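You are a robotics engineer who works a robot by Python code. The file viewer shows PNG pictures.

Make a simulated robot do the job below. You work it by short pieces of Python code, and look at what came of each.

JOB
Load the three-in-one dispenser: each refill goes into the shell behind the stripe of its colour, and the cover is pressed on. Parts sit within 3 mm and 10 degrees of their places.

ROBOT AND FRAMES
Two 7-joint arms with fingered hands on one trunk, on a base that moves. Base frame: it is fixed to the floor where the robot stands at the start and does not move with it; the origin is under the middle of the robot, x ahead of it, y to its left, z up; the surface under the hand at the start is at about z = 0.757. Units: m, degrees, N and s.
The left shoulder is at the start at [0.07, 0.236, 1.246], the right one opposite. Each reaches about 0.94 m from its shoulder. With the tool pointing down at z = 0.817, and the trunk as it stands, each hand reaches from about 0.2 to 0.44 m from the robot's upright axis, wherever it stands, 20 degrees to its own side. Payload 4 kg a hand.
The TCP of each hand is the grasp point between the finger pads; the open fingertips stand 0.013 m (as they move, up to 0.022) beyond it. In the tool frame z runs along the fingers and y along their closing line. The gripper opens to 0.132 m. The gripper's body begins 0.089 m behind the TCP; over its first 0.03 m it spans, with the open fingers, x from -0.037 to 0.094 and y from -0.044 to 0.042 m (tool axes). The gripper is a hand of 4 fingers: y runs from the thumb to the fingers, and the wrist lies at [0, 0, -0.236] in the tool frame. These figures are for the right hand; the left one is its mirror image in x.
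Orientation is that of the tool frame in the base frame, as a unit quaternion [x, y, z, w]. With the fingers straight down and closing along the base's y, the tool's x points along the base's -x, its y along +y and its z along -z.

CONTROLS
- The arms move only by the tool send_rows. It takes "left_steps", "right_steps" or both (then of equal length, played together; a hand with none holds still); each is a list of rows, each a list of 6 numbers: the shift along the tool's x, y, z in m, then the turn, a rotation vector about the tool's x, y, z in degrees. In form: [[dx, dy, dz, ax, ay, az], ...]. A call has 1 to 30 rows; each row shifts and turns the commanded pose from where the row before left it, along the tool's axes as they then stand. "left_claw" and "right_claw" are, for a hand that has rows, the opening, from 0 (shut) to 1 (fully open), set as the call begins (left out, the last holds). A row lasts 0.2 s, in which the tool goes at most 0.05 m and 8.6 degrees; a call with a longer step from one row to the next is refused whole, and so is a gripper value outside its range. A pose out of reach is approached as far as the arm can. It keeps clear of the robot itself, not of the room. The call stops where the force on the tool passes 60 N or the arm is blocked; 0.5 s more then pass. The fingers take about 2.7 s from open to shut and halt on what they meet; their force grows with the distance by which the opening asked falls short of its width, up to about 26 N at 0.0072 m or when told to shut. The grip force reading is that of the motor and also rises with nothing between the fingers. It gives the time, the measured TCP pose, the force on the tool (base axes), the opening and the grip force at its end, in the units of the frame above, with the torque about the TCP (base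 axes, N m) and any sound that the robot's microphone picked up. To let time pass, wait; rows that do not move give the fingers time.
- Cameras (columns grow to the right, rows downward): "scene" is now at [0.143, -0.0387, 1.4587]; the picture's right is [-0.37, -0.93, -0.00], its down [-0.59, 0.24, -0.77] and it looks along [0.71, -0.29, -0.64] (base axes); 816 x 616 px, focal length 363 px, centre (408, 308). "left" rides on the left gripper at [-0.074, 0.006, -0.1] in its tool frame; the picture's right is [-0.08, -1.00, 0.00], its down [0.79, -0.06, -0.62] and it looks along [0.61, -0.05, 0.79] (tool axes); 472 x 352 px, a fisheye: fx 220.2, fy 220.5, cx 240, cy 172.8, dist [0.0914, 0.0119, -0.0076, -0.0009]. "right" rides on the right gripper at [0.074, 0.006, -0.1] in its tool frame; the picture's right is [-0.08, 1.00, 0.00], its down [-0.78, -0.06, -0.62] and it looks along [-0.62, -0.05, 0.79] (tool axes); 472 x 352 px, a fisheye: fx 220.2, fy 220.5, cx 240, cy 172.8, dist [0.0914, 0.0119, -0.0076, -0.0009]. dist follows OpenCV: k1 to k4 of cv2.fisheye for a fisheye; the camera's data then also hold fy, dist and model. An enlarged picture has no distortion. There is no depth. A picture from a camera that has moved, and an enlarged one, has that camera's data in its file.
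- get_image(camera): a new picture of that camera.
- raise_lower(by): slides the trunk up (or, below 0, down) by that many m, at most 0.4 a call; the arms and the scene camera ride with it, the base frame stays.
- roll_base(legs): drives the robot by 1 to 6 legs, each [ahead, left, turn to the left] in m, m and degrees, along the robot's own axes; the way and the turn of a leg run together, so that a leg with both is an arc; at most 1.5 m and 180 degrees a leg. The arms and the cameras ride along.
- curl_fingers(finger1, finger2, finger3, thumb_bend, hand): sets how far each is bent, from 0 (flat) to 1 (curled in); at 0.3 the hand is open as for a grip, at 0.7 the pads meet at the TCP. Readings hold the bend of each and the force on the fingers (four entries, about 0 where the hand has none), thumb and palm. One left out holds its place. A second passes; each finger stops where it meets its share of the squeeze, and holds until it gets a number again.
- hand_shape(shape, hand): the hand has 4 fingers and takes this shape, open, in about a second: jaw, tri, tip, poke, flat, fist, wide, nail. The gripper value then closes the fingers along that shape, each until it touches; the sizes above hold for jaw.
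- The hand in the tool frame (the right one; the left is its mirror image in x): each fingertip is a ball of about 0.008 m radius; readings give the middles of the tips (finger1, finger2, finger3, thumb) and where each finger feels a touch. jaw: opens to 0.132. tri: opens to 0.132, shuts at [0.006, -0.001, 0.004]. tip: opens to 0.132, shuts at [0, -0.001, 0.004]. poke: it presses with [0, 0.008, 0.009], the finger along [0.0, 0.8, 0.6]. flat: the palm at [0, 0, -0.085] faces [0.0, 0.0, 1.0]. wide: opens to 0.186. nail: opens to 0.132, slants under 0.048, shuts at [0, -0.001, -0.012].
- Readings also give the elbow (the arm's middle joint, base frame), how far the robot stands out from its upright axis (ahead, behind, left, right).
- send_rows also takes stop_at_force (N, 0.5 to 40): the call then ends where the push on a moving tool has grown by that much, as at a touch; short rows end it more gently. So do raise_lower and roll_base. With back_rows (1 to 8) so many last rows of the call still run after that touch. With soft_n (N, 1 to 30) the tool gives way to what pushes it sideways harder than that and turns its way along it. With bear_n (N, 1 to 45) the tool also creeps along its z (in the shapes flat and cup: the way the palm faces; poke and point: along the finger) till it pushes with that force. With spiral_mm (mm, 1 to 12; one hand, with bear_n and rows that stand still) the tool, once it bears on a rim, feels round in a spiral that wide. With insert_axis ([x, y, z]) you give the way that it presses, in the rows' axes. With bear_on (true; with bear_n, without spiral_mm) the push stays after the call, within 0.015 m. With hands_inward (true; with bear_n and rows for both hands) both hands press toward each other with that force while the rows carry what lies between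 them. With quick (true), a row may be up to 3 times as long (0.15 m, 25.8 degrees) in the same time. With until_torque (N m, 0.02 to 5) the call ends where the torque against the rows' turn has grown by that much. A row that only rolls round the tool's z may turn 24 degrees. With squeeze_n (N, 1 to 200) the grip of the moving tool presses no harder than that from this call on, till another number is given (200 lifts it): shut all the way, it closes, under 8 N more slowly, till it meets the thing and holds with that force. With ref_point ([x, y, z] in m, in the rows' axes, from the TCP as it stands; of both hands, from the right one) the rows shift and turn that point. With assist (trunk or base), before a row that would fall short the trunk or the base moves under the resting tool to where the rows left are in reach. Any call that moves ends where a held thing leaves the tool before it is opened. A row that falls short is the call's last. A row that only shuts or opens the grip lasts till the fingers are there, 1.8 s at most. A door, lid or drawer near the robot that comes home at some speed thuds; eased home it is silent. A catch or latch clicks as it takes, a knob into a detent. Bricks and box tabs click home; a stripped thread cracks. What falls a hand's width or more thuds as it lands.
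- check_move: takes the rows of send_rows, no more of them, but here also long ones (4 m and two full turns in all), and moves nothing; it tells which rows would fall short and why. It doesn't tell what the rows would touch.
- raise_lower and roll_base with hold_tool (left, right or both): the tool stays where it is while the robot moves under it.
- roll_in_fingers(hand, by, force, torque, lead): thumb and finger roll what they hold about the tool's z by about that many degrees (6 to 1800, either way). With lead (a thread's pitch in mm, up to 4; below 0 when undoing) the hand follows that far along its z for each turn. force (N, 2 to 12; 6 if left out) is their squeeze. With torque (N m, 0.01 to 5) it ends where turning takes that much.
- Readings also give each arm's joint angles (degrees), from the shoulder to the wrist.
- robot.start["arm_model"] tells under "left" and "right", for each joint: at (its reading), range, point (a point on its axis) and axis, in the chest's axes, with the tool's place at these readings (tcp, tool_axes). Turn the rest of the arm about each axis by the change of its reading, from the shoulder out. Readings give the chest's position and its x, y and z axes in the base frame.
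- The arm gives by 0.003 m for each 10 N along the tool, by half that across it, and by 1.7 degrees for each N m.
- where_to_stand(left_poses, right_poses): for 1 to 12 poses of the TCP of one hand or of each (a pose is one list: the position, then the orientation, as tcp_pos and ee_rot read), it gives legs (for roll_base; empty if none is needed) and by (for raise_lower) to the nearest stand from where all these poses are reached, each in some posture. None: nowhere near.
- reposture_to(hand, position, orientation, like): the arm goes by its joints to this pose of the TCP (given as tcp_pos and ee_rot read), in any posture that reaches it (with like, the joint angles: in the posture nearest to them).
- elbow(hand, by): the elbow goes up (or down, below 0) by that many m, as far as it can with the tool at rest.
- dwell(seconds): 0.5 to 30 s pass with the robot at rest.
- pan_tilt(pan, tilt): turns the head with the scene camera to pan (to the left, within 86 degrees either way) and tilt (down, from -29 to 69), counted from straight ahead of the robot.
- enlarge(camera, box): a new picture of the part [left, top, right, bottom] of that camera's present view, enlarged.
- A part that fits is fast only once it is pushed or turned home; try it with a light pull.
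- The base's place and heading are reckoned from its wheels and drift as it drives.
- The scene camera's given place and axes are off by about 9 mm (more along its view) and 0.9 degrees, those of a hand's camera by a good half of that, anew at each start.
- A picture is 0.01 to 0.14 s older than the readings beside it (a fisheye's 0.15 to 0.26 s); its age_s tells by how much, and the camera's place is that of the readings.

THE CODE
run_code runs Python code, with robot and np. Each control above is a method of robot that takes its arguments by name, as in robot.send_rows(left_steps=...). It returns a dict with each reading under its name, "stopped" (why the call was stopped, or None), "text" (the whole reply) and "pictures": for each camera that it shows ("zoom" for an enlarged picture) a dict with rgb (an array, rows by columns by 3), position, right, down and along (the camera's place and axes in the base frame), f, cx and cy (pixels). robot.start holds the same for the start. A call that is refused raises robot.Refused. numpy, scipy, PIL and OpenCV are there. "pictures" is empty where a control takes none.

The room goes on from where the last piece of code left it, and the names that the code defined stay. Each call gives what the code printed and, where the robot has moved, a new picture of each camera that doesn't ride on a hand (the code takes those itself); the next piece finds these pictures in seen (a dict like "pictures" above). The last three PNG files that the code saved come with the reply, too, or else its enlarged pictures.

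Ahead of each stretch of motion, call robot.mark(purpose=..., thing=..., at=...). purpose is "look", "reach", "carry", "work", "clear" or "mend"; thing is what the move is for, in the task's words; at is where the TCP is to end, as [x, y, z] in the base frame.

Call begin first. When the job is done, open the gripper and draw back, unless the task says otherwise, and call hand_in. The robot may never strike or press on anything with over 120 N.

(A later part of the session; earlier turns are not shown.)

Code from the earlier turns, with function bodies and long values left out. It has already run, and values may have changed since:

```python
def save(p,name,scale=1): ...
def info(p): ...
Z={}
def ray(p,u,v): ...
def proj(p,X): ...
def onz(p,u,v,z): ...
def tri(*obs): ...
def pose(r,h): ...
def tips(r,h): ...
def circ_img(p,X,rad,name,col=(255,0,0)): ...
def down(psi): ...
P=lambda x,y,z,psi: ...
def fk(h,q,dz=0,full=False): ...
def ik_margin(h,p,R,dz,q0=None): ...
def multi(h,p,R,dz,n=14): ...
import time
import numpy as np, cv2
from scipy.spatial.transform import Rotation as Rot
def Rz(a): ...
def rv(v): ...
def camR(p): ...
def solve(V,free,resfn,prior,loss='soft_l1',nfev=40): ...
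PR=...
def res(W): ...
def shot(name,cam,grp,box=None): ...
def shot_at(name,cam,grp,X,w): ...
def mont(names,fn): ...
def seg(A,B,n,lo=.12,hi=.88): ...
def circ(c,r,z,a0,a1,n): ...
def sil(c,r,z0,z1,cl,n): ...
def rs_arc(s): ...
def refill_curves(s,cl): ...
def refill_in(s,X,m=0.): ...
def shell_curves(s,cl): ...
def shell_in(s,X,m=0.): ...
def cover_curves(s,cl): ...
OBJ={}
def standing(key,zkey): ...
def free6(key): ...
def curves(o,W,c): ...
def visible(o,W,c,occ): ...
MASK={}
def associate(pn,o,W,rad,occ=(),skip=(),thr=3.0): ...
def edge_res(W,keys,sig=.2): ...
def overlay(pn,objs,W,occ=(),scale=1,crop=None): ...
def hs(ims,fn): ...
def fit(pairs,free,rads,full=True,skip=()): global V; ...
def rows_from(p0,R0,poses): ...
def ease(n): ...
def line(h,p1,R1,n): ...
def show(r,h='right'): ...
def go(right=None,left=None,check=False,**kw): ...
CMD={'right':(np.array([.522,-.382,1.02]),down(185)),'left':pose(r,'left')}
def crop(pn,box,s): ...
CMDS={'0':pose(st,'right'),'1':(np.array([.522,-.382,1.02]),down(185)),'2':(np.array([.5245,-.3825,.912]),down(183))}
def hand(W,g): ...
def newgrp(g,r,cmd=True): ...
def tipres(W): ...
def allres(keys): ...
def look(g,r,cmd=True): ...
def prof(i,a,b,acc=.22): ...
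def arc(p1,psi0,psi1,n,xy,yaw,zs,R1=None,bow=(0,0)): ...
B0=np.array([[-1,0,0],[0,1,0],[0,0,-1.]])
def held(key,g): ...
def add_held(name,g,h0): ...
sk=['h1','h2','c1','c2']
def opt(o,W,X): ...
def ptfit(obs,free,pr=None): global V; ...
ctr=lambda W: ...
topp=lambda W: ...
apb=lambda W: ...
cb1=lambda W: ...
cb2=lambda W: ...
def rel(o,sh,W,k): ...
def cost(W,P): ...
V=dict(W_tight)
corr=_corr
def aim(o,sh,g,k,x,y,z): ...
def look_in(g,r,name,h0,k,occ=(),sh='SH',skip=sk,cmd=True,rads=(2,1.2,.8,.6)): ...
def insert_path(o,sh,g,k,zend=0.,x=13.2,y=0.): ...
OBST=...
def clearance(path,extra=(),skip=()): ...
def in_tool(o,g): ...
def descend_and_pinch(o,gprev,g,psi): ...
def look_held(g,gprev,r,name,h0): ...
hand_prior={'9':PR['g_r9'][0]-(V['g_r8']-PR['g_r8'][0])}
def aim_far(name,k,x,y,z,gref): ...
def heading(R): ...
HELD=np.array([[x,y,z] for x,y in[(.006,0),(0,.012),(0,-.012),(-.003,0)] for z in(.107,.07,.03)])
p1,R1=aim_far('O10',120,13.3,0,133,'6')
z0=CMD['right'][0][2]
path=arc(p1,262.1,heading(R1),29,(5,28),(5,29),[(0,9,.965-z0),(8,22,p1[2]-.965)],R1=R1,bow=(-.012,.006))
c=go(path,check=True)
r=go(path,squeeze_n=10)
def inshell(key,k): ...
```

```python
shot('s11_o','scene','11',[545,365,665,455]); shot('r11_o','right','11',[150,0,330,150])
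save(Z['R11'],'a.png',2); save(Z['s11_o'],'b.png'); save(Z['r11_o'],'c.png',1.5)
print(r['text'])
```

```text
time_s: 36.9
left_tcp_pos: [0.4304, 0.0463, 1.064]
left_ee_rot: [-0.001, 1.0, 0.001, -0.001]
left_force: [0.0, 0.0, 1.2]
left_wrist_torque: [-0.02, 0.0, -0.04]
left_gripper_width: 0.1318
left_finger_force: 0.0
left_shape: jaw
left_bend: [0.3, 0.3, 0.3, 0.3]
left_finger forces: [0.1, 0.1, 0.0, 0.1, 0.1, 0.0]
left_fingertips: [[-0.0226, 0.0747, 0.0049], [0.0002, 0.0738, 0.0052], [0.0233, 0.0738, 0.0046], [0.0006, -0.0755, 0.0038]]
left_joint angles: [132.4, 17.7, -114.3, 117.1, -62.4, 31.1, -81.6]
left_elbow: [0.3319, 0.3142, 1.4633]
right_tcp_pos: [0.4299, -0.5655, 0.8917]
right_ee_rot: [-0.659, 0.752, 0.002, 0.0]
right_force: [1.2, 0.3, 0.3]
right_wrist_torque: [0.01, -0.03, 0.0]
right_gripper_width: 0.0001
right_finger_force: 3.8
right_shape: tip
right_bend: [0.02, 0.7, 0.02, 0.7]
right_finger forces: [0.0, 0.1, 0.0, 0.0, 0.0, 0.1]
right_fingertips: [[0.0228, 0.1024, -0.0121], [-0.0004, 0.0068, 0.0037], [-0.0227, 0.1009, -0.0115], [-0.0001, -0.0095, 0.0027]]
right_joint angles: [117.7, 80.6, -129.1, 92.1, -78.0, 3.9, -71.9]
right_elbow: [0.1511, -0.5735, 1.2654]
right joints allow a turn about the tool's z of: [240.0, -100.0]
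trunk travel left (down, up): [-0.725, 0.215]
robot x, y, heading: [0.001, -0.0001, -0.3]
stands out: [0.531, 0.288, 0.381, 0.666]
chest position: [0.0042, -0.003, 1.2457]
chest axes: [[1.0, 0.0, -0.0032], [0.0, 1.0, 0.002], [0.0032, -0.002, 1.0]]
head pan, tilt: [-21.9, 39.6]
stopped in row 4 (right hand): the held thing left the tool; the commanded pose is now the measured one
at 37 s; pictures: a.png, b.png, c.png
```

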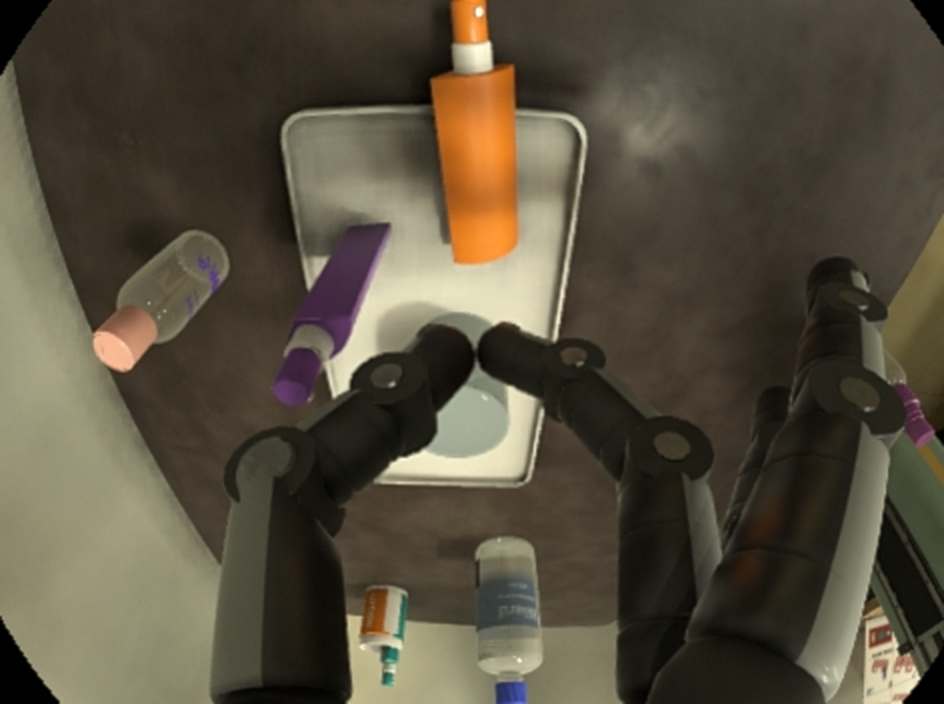

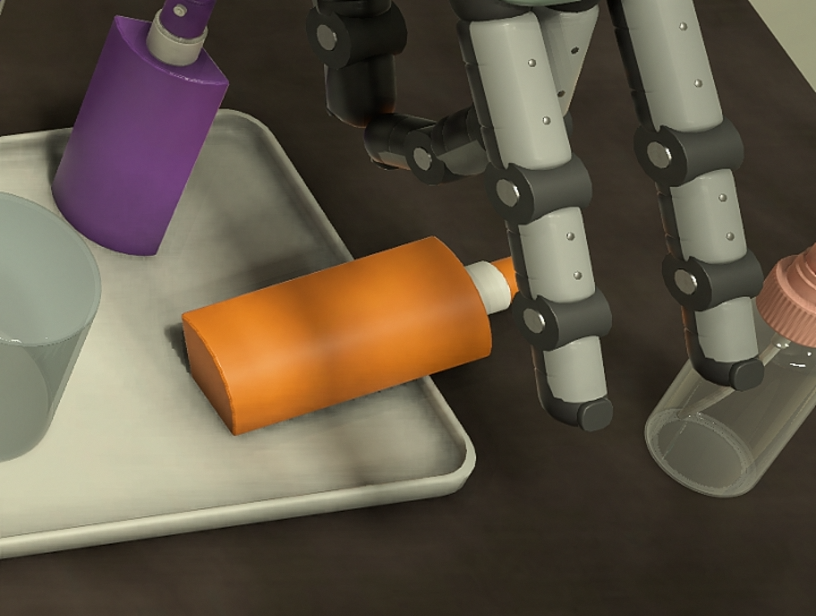

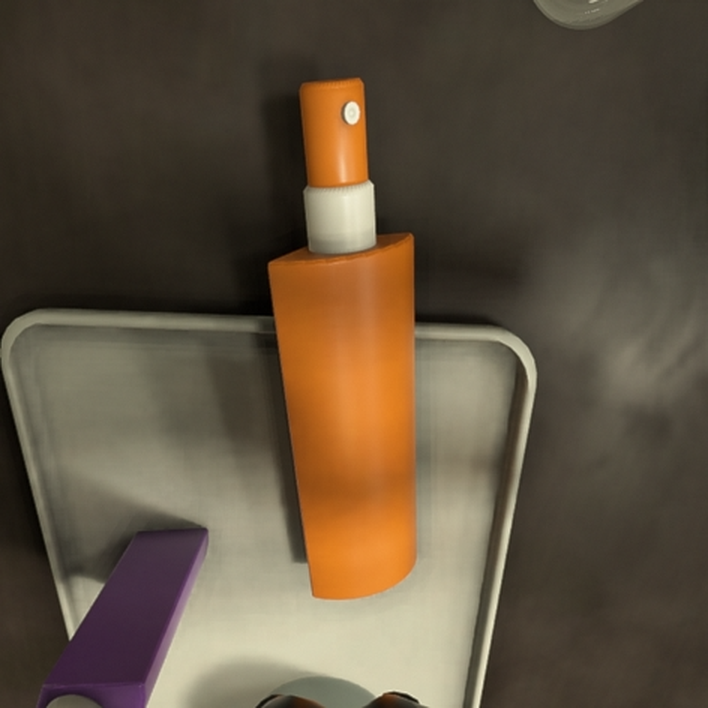

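```python
hs([crop('r4_t',(130,220,350,380),3),crop('r10_t',(130,220,350,380),3)],'a.png')
hs([crop('s9_t',(320,130,520,380),3),crop('s10_t',(330,140,530,390),3)],'b.png')
hs([crop('r6_t',(130,310,350,470),3),crop('r7_t',(130,220,350,380),3)],'c.png')
for n in ['r4_t','r10_t','r6_t','r7_t','r3_t','r9_t']: print(n,Z[n]['f'],Z[n]['cx'],Z[n]['cy'])
```

```text
r4_t 644.2 239.1 290.9
r10_t 643.7 245.9 294.4
r6_t 621.2 252.4 389.9
r7_t 642.3 245.7 300.8
r3_t 644.2 239.1 290.9
r9_t 642.7 229.2 297.6
at 37 s; pictures: a.png, b.png, c.png
```

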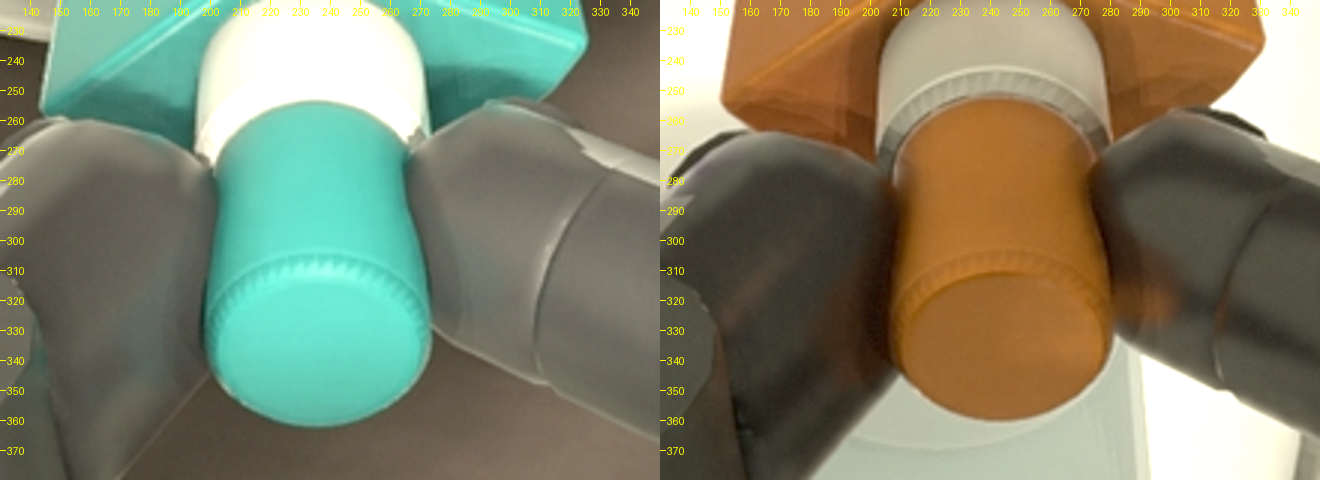

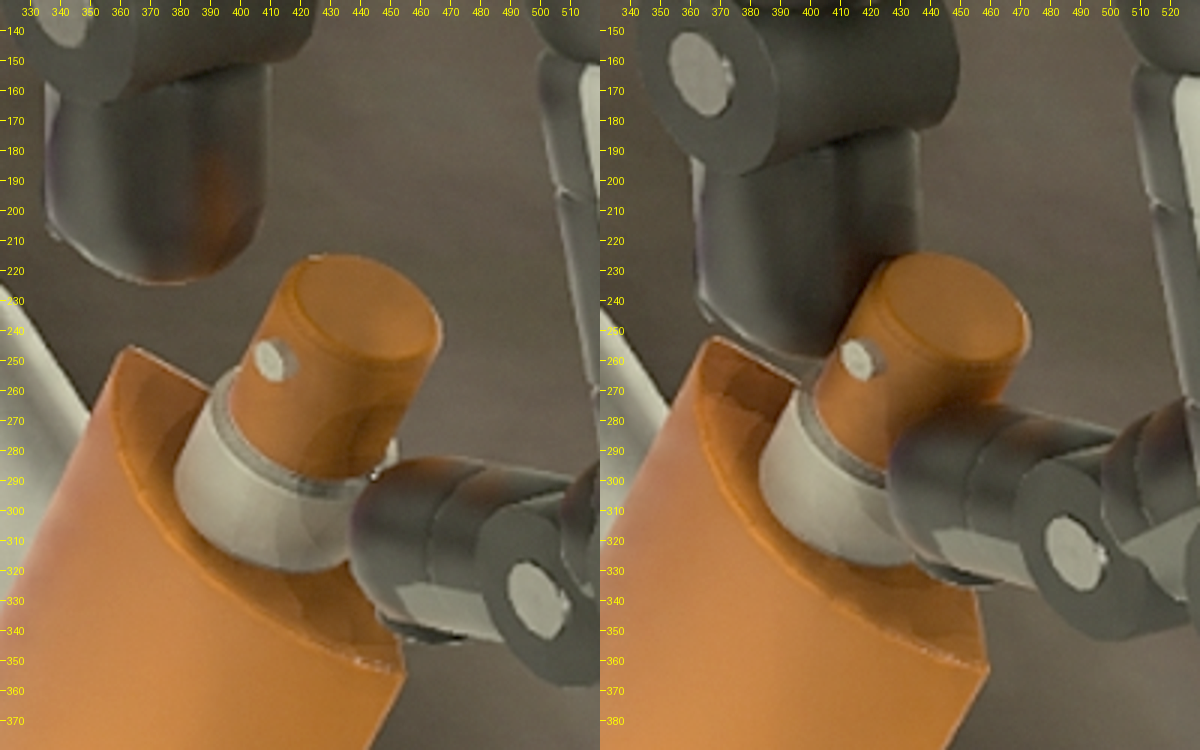

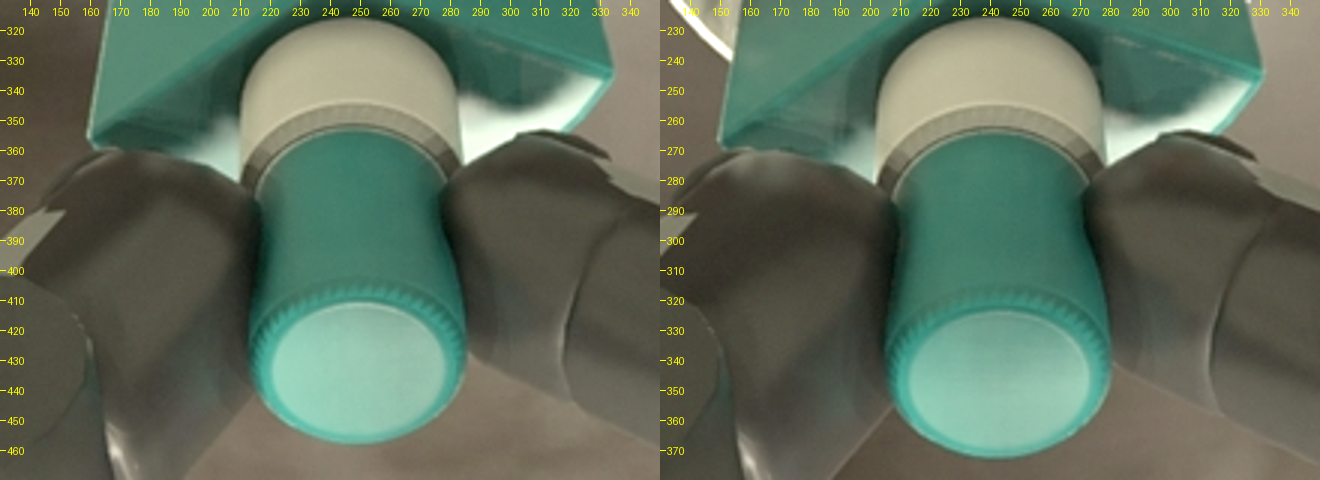

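```python
V['g_r11']=PR['g_r11'][0]+(V['g_r8']-PR['g_r8'][0]); V['g_s11']=V['g_s8'].copy()
shot('r11_p','right','11',[60,90,220,220]); shot('r11_k','right','11',[240,0,360,90]); shot('s11_k','scene','11',[610,380,700,448]); shot('s11_p','scene','11',[510,345,610,420])
PR['g_r11']=(V['g_r11'].copy(),np.array([2,2,2,.2,.2,.3]))
fit([('r11_p','Pu',())],['g_r11'],[3,2,1],False); fit([('s11_p','Pu',()),('s11_p','CV',())],['g_s11'],[2,1],False)
def lying(key):
    # pump top position, heading of the axis, elevation, roll
    def f(W):
        h=W[key]; a,e=np.radians(h[3]),np.radians(h[4]); z=np.array([np.cos(a)*np.cos(e),np.sin(a)*np.cos(e),np.sin(e)])
        x=np.array([0,0,1.])-z*z[2]; x/=np.linalg.norm(x); R=np.c_[x,np.cross(z,x),z]@Rz(h[5])
        return h[:3]-z*W['rs'][8],R
    return f
V['OL']=np.array([405,-665,785,255,7,30.]); OBJ['OL']=('refill',lying('OL'))
ct1=lambda W:[W['rs'][1],W['rs'][2],W['rs'][4]]; ct2=lambda W:[W['rs'][1],-W['rs'][2],W['rs'][4]]
best=[]
for s in (1,-1):
    V['OL']=np.array([405,-665,785,255,7,30.*s]); a,b,c_,d=(cb1,ct1,cb2,ct2) if s==1 else (cb2,ct2,cb1,ct1)
    ptfit([('s11_o','OL',a,184,314),('s11_o','OL',b,436,236),('s11_o','OL',c_,235,434),('s11_o','OL',d,490,354),('r11_o','OL',b,269/1.5,263/1.5),('r11_o','OL',d,412/1.5,234/1.5),('r11_o','OL',a,313/1.5,596/1.5)],['OL']); best.append(V['OL'].copy())
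hs([Z['r11_k']['rgb'],Z['s11_k']['rgb']],'a.png')
```

```text
g_r11 [-4.38  0.44 -1.07  0.12 -0.12  0.43] [0.48 0.53 0.23 0.09 0.1  0.21]
[(('r11_p', 'Pu'), 101, 0.83)]
g_s11 [-0.07 -0.94  0.85  0.24  0.2   0.29] [0.63 0.62 0.54 0.04 0.04 0.03]
[(('s11_p', 'Pu'), 97, 0.55), (('s11_p', 'CV'), 34, 0.46)]
OL [ 408.43 -659.84  785.6   261.03    7.12  211.61]
[ 0.2 -1.2 -0.4 -1.4  0.2  1.2 -0.3  0.7  0.4  0.4  0.3 -0.5 -0.5 -0.2]
OL [ 408.34 -659.81  785.75  261.03    7.12   31.61]
[ 0.2 -1.2 -0.4 -1.4  0.2  1.2 -0.3  0.7  0.4  0.4  0.3 -0.5 -0.5 -0.2]
at 37 s; pictures: a.png
```

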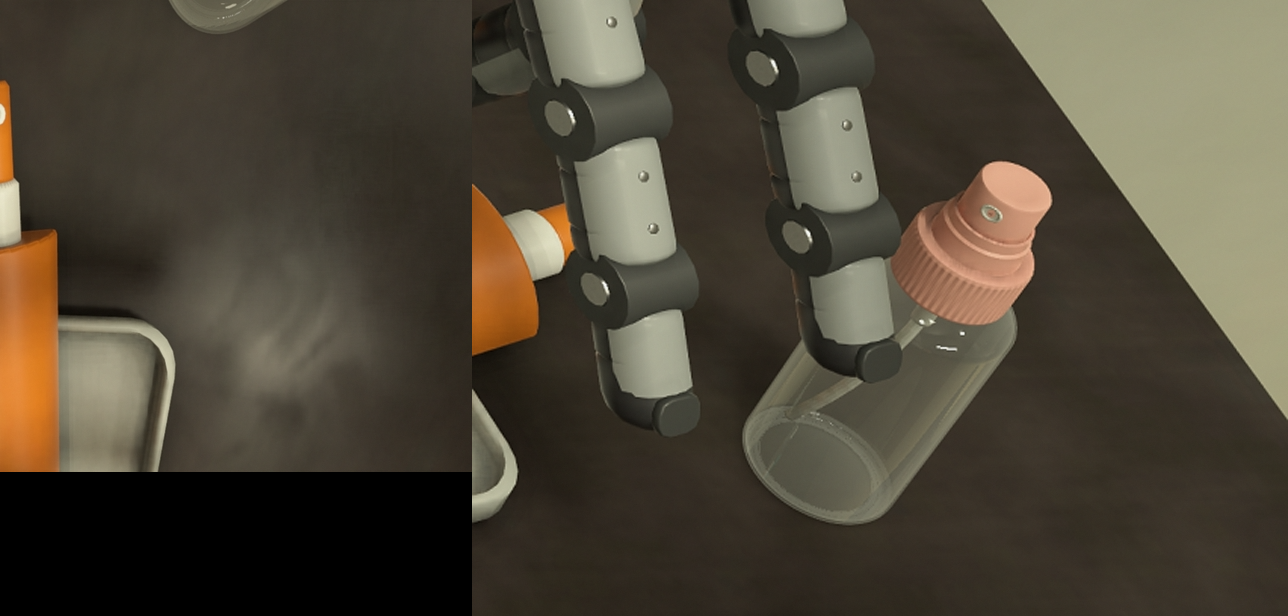

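```python
V['OL']=best[1].copy()
MASK['s11_o']=[[(505,200),(620,200),(620,440),(530,440),(512,300)]]
fit([('s11_o','OL',()),('r11_o','OL',())],['OL'],[2,1.2,.8],False)
hs([overlay('r11_o',['OL'],V,scale=1.3),overlay('s11_o',['OL'],V)],'a.png')
ck=corr(Z['s11_k'],V)
print('pink base',onz(ck,345,465,.760),'edge',onz(ck,271,440,.760))
print('pink top',tri((ck,545,186),(corr(Z['R0'],V),187/2,38/2)))
print('pink base R0',onz(corr(Z['R0'],V),268/2,33/2,.76))
c11=corr(Z['r11_o'],V)
print('tray corners',onz(c11,8,212,.768),onz(c11,352,222,.768))
cS=corr(Z['S11'],V)
for n,(u,v,z) in dict(t1=(470,395,.768),t2=(487,453,.768),t3=(615,435,.768),t4=(580,381,.768),purplebottle=(622,555,.76),violet=(538,364,.76),spray=(363,365,.76)).items(): print(n,onz(cS,u,v,z))
print('violet top',tri((corr(Z['S0'],V),545,340),(corr(Z['R1'],V),223/2,296/2)),'spray top',tri((corr(Z['S2'],V),359,335),(corr(Z['R1'],V),705/2,465/2)))
t,R=OBJ['OL'][1](V); print(t,R)
```

```text
OL [ 408.85 -659.9   784.66  261.26    7.13   28.66] [0.06 0.03 0.15 0.06 0.11 0.36]
[(('s11_o', 'OL'), 71, 0.98), (('r11_o', 'OL'), 97, 1.24)]
pink base [ 0.3462 -0.6725  0.76  ] edge [ 0.3581 -0.662   0.76  ]
pink top (array([ 0.3467, -0.6727,  0.8693]), [0.0003, 0.0003])
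pink base R0 [ 0.3464 -0.6728  0.76  ]
tray corners [ 0.5041 -0.6349  0.768 ] [ 0.3686 -0.6008  0.768 ]
t1 [ 0.5804 -0.363   0.768 ]
t2 [ 0.439  -0.3206  0.768 ]
t3 [ 0.3655 -0.5937  0.768 ]
t4 [ 0.509  -0.6312  0.768 ]
purplebottle [ 0.1952 -0.4337  0.76  ]
violet [ 0.6003 -0.579   0.76  ]
spray [ 0.7815 -0.1586  0.76  ]
violet top (array([ 0.5978, -0.575 ,  0.8517]), [0.0001, 0.0001]) spray top (array([ 0.7848, -0.1599,  0.8677]), [0.0002, 0.0002])
[ 426.9345 -542.2589  769.765 ] [[-0.4575 -0.8763 -0.1507]
 [ 0.1806  0.0744 -0.9807]
 [ 0.8707 -0.4759  0.1242]]
at 37 s; pictures: a.png
```

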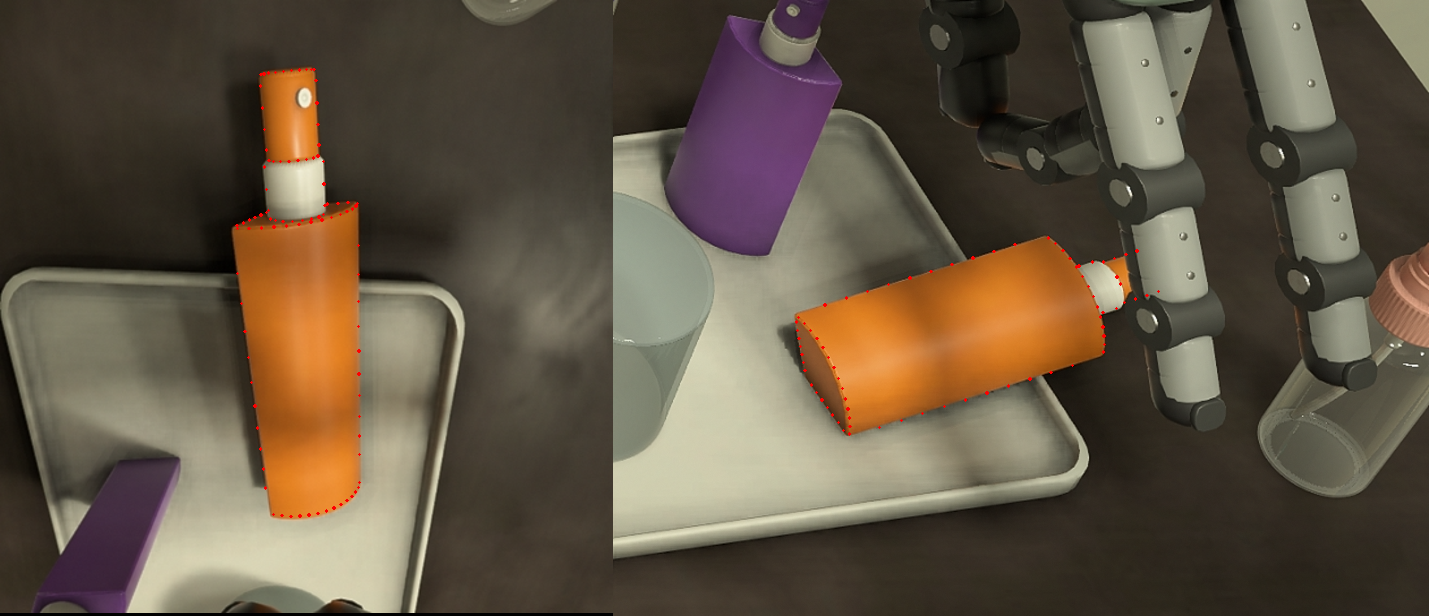

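```python
OBST['O']=(.42,-.60,.05,.797); OBST['pink']=(.3465,-.6727,.016,.870); OBST['spray']=(.783,-.159,.016,.87)
z0=CMD['right'][0][2]
path=arc([.4972,-.5586,.912],heading(CMD['right'][1]),289.6,8,(1,8),(0,8),[(0,4,.912-z0)])
print(clearance(path)); c=go(path,check=True); print(c['text'])
if 'every row is in reach' in c['text']:
    robot.mark(purpose="reach",thing="purple refill",at=[.497,-.5586,.875])
    r=go(path,right_claw=0.19); show(r)
    look('12',r); V['g_s12']=V['g_s11'].copy(); base12=PR['g_r12'][0].copy()
    PR['g_r12']=(base12,np.array([3,3,1.5,.2,.2,.3])); V['g_r12'][0]-=4
    shot_at('r12_t','right','12',[.4935,-.5586,.86],150); shot_at('s12_t','scene','12',[.4935,-.5586,.87],110); shot_at('r12_c','right','12',[.46,-.4715,.80],110)
    fit([('r12_t','Pu',())],['g_r12'],[3,1.5,.8,.6],False); fit([('s12_t','Pu',())],['g_s12'],[1.5,.8],False)
    print('purple',in_tool('Pu','12'))
    hs([overlay('r12_t',['Pu'],V,scale=1.3),overlay('s12_t',['Pu'],V)],'a.png')
    p,R=hand(V,'12'); print(proj(corr(Z['s12_t'],V),p/1000+np.array(r['right_fingertips'])@R.T))
```

```text
{'water': (0.319, 8), 'spray': (0.426, 8), 'violet': (0.065, 8), 'pink': (0.068, 2), 'P': (0.008, 1), 'O': (0.083, 1), 'cover': (0.083, 1), 'shell': (0.439, 8)}
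right_steps 8 max step 0.0141 4.14
every row is in reach
right fingertips at the last pose, as now bent (base frame): [[0.409, -0.615, 0.924], [0.491, -0.561, 0.908], [0.394, -0.571, 0.923], [0.506, -0.556, 0.91]]
right_steps 8 max step 0.0141 4.14
t 38.9 stopped None
  right tcp_pos [0.4976, -0.5595, 0.915]
  right ee_rot [0.816, -0.577, 0.002, -0.002]
  right force [-0.2, 0.4, -0.6]
  right wrist_torque [0.02, 0.0, -0.03]
  right gripper_width 0.0229
  right finger_force 0.1
  right finger forces [0.0, 0.0, 0.0, 0.1, 0.0, 0.0]
  right fingertips [[0.0235, 0.1029, -0.0116], [0.0002, 0.0207, 0.0053], [-0.0234, 0.1009, -0.0103], [0.0001, -0.0218, 0.0037]]
  right joint angles [114.4, 68.9, -128.0, 81.1, -75.9, 10.6, -98.8]
  right elbow [0.2143, -0.5504, 1.2892]
  chest [0.0041, -0.0027, 1.2457] []
grp 12 pic-cmd [ 0.8 -1.4  2.8] read-cmd [ 0.4 -0.9  3. ]
g_r12 [-3.58  0.97 -0.57 -0.02  0.22  0.32] [0.31 0.36 0.28 0.08 0.05 0.2 ]
[(('r12_t', 'Pu'), 105, 0.73)]
g_s12 [0.01 0.46 0.61 0.21 0.12 0.18] [0.67 0.71 0.52 0.04 0.04 0.06]
[(('s12_t', 'Pu'), 97, 0.51)]
purple (array([-0.6917,  0.0066, 32.521 ]), np.float64(-0.024954287930955305))
[[877.8183 334.0471]
 [518.6565 255.5106]
 [793.0175 429.792 ]
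 [379.5592 173.117 ]]
at 39 s; pictures: scene, a.png
```

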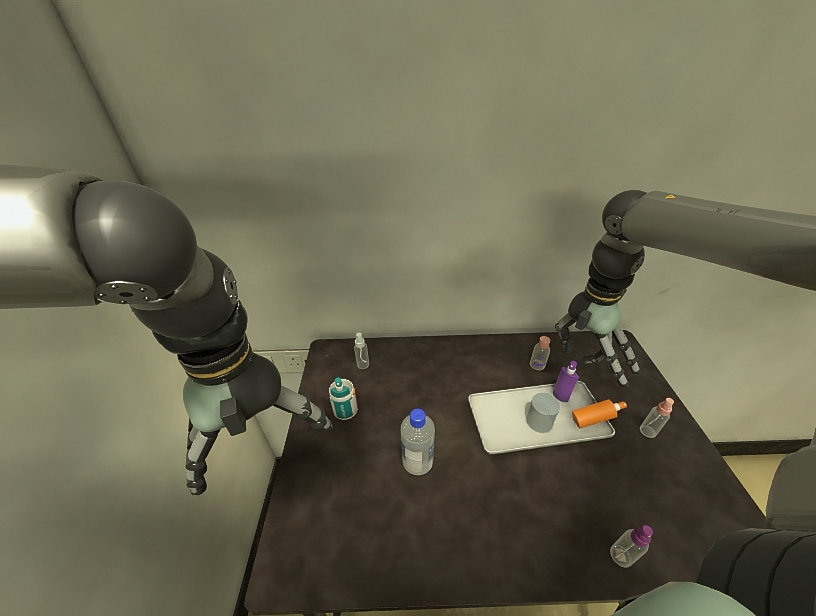

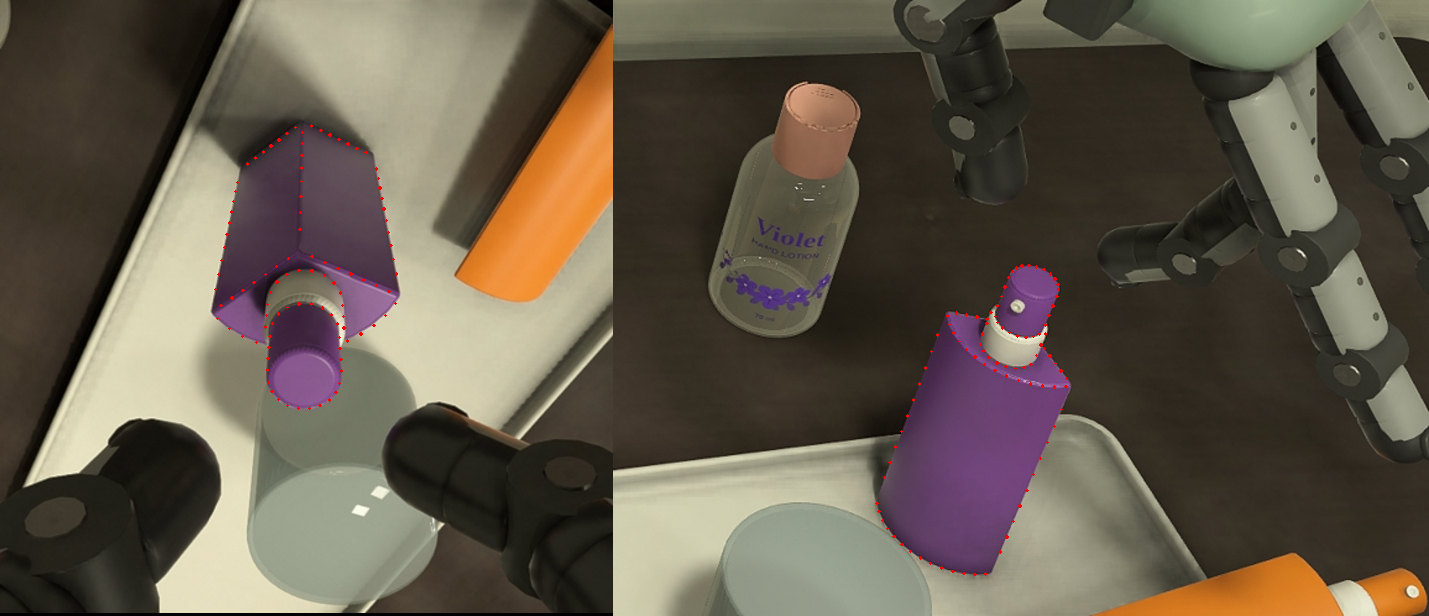

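```python
hs([crop('r12_t',(70,310,190,430),5),crop('r12_t',(280,295,400,415),5)],'a.png')
hs([crop('s12_t',(325,115,435,225),5),crop('s12_t',(470,205,580,315),5)],'b.png')
print(proj(corr(Z['r12_t'],V),p/1000+np.array(r['right_fingertips'])@R.T))
```

```text
[[905.8457 257.4351]
 [336.0961 352.4008]
 [757.3215 465.3918]
 [125.8782 373.3529]]
at 39 s; pictures: a.png, b.png
```

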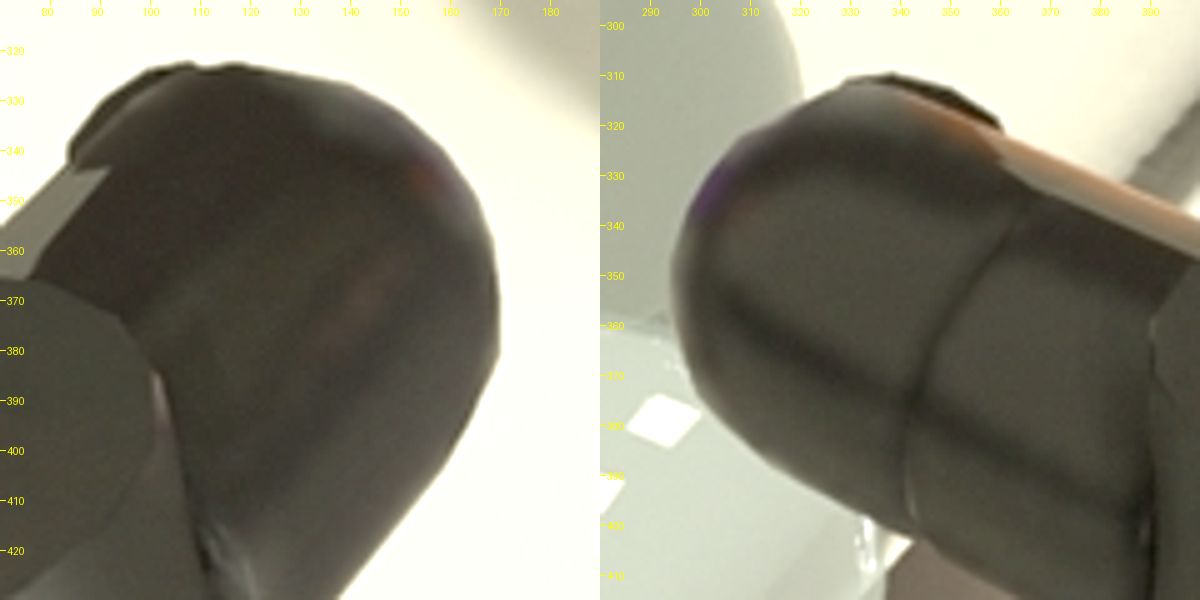

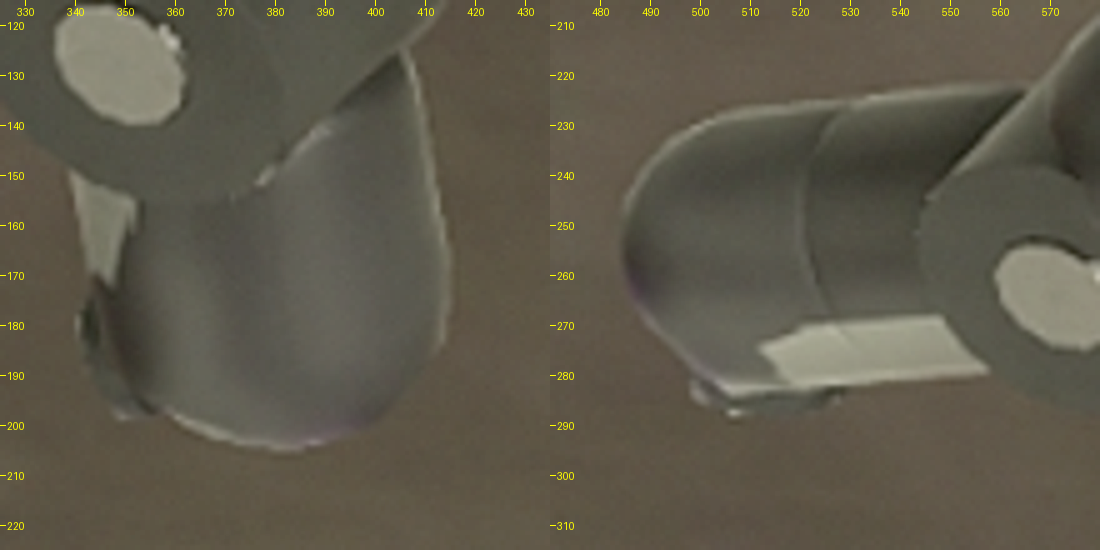

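```python
cr,cs_=corr(Z['r12_t'],V),corr(Z['s12_t'],V)
for nm,a,b in [('thumb',(125,368.5),(380.5,171)),('finger',(333.5,352),(513,254.5))]:
    X,e=tri((cr,*a),(cs_,*b)); print(nm,e,'tool',R.T@(X*1000-p))
print(p-CMDS['12'][0]*1000, Rot.from_matrix(R.T@down(289.6).as_matrix()).as_rotvec(degrees=True))
```

```text
thumb [0.0002, 0.0002] tool [  1.2058 -21.9277   3.8562]
finger [0.0005, 0.0005] tool [-0.066  19.7847  5.7088]
[-3.5941 -0.6064  2.2522] [-0.2047 -0.0792  0.2628]
at 39 s; pictures: none, as the robot has not moved
```

```python
GOAL=np.array([0.5,-0.1,-6.5])
def descend(o,gprev,g,psi,base):
    top,yaw=in_tool(o,gprev); pc,Rc=CMDS[gprev]; d=(top-GOAL)/1000; tgt=pc+Rc.apply(d)
    lat=Rc.apply([d[0],d[1],0]); path=[]
    for s,w in zip(ease(5),[.5,.9,1,1,1]): path.append((pc+lat*w+(tgt-pc-lat)*s,down(psi)))
    r=go(path); show(r); look(g,r); V['g_s'+g]=V['g_s'+gprev].copy(); hand_prior[g]=PR['g_r'+g][0].copy()
    V['g_r'+g]=PR['g_r'+g][0]+V['g_r'+gprev]-base; PR['g_r'+g]=(V['g_r'+g].copy(),np.array([1.5,1.5,1.5,.15,.15,.2]))
    X=opt(o,V,[0,0,88]); shot_at('r%s_t'%g,'right',g,X,150); shot_at('s%s_t'%g,'scene',g,X,110)
    fit([('r%s_t'%g,o,())],['g_r'+g],[3,2,1.5,1,.6],False); fit([('s%s_t'%g,o,())],['g_s'+g],[1.5,.8],False)
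    top,yaw=in_tool(o,g); print('in tool',top,yaw)
    hs([overlay('r%s_t'%g,[o],V,scale=1.3),overlay('s%s_t'%g,[o],V)],'a.png')
    p,R=hand(V,g); X=p/1000+np.array([[-.0001,.0198,.0057],[.0012,-.0219,.0039]])@R.T
    print(proj(corr(Z['r%s_t'%g],V),X),proj(corr(Z['s%s_t'%g],V),X))
    return r
r=descend('Pu','12','13',289.6,base12)
hs([crop('s13_t',(320,150,540,330),4)],'b.png')
```

```text
right_steps 5 max step 0.0099 0.0
t 40.2 stopped None
  right tcp_pos [0.4977, -0.5566, 0.8745]
  right ee_rot [0.816, -0.578, 0.002, -0.002]
  right force [-0.6, 0.0, -1.0]
  right wrist_torque [-0.02, 0.0, 0.01]
  right gripper_width 0.0229
  right finger_force 0.0
  right finger forces [0.1, 0.0, 0.1, 0.1, 0.1, 0.0]
  right fingertips [[0.0235, 0.1029, -0.0116], [0.0002, 0.0207, 0.0053], [-0.0234, 0.1009, -0.0103], [0.0001, -0.0218, 0.0037]]
  right joint angles [111.6, 67.4, -132.0, 80.6, -69.1, 11.3, -97.0]
  right elbow [0.2211, -0.5474, 1.28]
  chest [0.0043, -0.0011, 1.2429] []
grp 13 pic-cmd [1.8 0.7 2.6] read-cmd [1.  0.9 1.5]
g_r13 [-2.27 -0.77  1.44  0.1   0.09  0.69] [0.25 0.28 0.18 0.08 0.05 0.16]
[(('r13_t', 'Pu'), 104, 0.61)]
g_s13 [-0.17  0.49  0.49  0.21  0.11  0.18] [0.68 0.71 0.52 0.04 0.04 0.06]
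[(('s13_t', 'Pu'), 97, 0.55)]
in tool [ 0.2448  1.9448 -4.5886] -0.2841768165151701
[[333.075  295.2589]
 [121.871  311.4646]] [[487.4721 295.8484]
 [358.436  212.2093]]
at 40 s; pictures: scene, a.png, b.png
```

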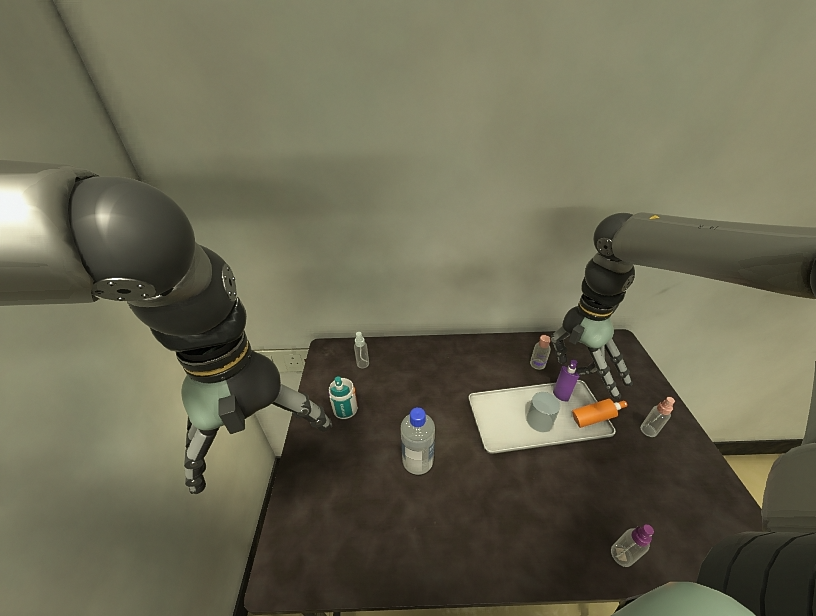

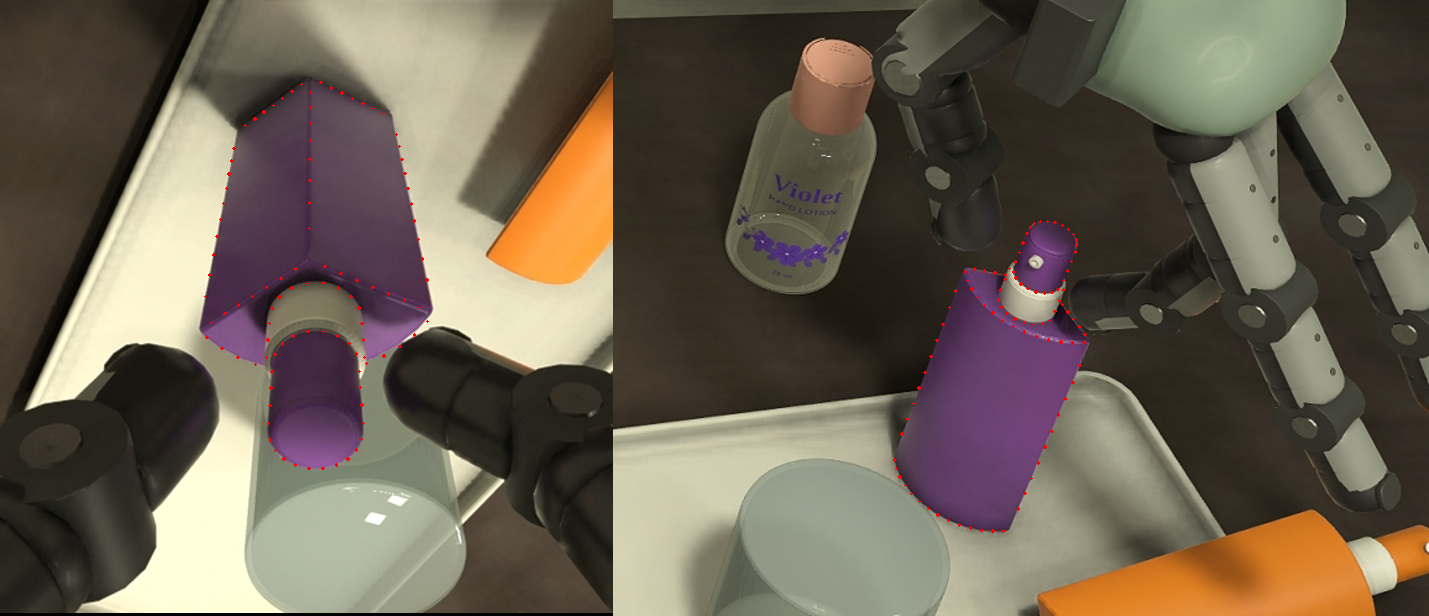

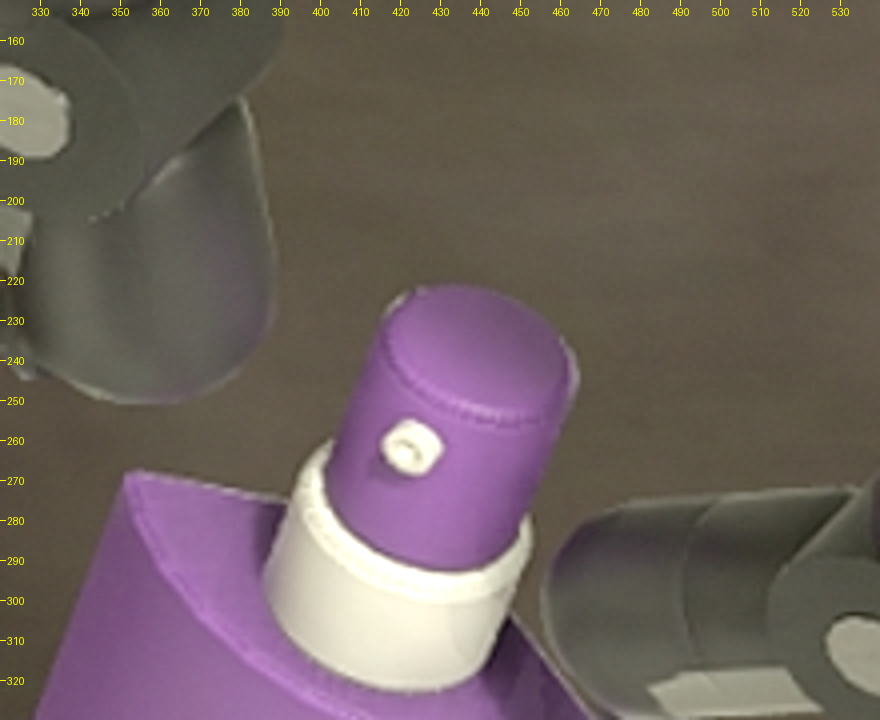

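```python
pc,Rc=CMD['right']; q=(pc+Rc.apply([.0004,.0018,.0008]),Rc)
r=go([q]*6,right_claw=0.0,squeeze_n=6.5); show(r)
look_held('14','13',r,'P14',[.8,.2,-6.3,-1,0,0])
```

```text
right_steps 6 max step 0.002 0.0
t 41.9 stopped None
  right tcp_pos [0.4962, -0.5582, 0.8733]
  right ee_rot [0.816, -0.578, 0.002, -0.002]
  right force [-0.5, 0.1, 1.0]
  right wrist_torque [0.0, 0.02, -0.01]
  right gripper_width 0.008
  right finger_force 6.5
  right finger forces [0.0, 6.7, 0.1, 0.0, 6.5, 0.0]
  right fingertips [[0.0229, 0.0869, -0.0008], [-0.0008, 0.0124, 0.0061], [-0.0234, 0.0888, -0.0015], [0.0001, -0.014, 0.0041]]
  right joint angles [111.6, 67.7, -132.0, 80.9, -69.1, 11.1, -97.1]
  right elbow [0.2241, -0.5488, 1.2793]
  chest [0.0042, -0.0011, 1.2429] ['left_mean force: [-0.16, 0.07, 0.12]', 'right_mean force: [0.01, 0.34, 0.02]']
grp 14 pic-cmd [ 1.2 -0.3  1.2] read-cmd [1.1 0.3 1.1]
P14 [-0.36 -0.12 -8.17 -0.62  0.24  0.03] [0.23 0.07 0.27 0.06 0.1  0.25]
[(('r14_t', 'P14'), 84, 0.47)]
at 42 s; pictures: scene, a.png
```

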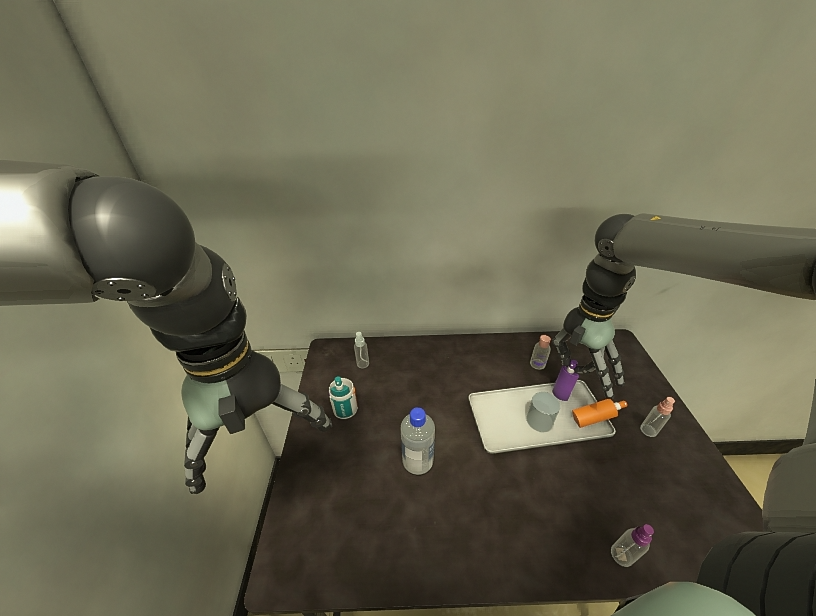

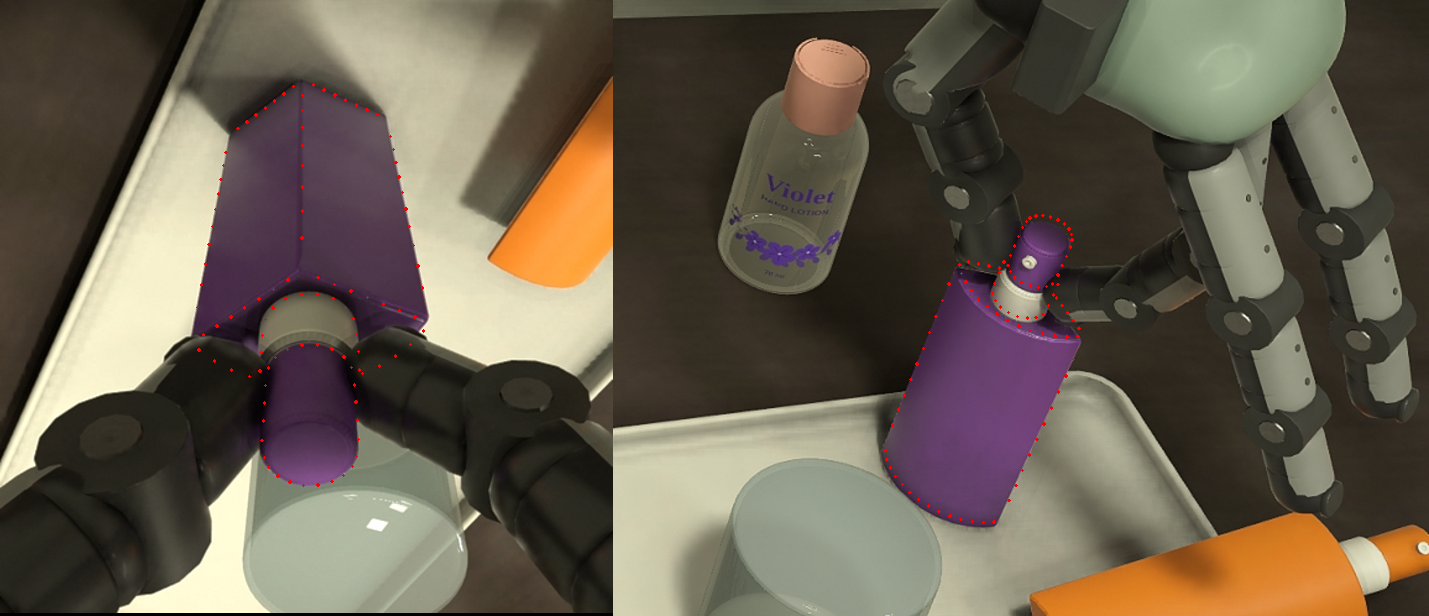

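```python
time.sleep(1.5)
X=opt('P14',V,[0,0,88]); shot_at('r14_u','right','14',X,150); shot_at('s14_u','scene','14',X,110)
add_held('P14u','14',V['P14']); fit([('r14_u','P14u',())],['P14u'],[2,1,.6],False,skip=sk)
print(Z['r14_t']['cx'],Z['r14_t']['cy'],Z['r14_u']['cx'],Z['r14_u']['cy'])
hs([crop('r14_t',(130,220,350,400),3),crop('r14_u',(130,220,350,400),3)],'a.png')
hs([crop('s14_t',(330,170,510,350),3),crop('s14_u',(330,170,510,350),3)],'b.png')
```

```text
P14u [-0.48 -0.17 -8.11 -0.57  0.28 -0.24] [0.23 0.07 0.27 0.06 0.1  0.26]
[(('r14_u', 'P14u'), 85, 0.54)]
242.6 291.1 242.4 284.5
at 42 s; pictures: a.png, b.png
```

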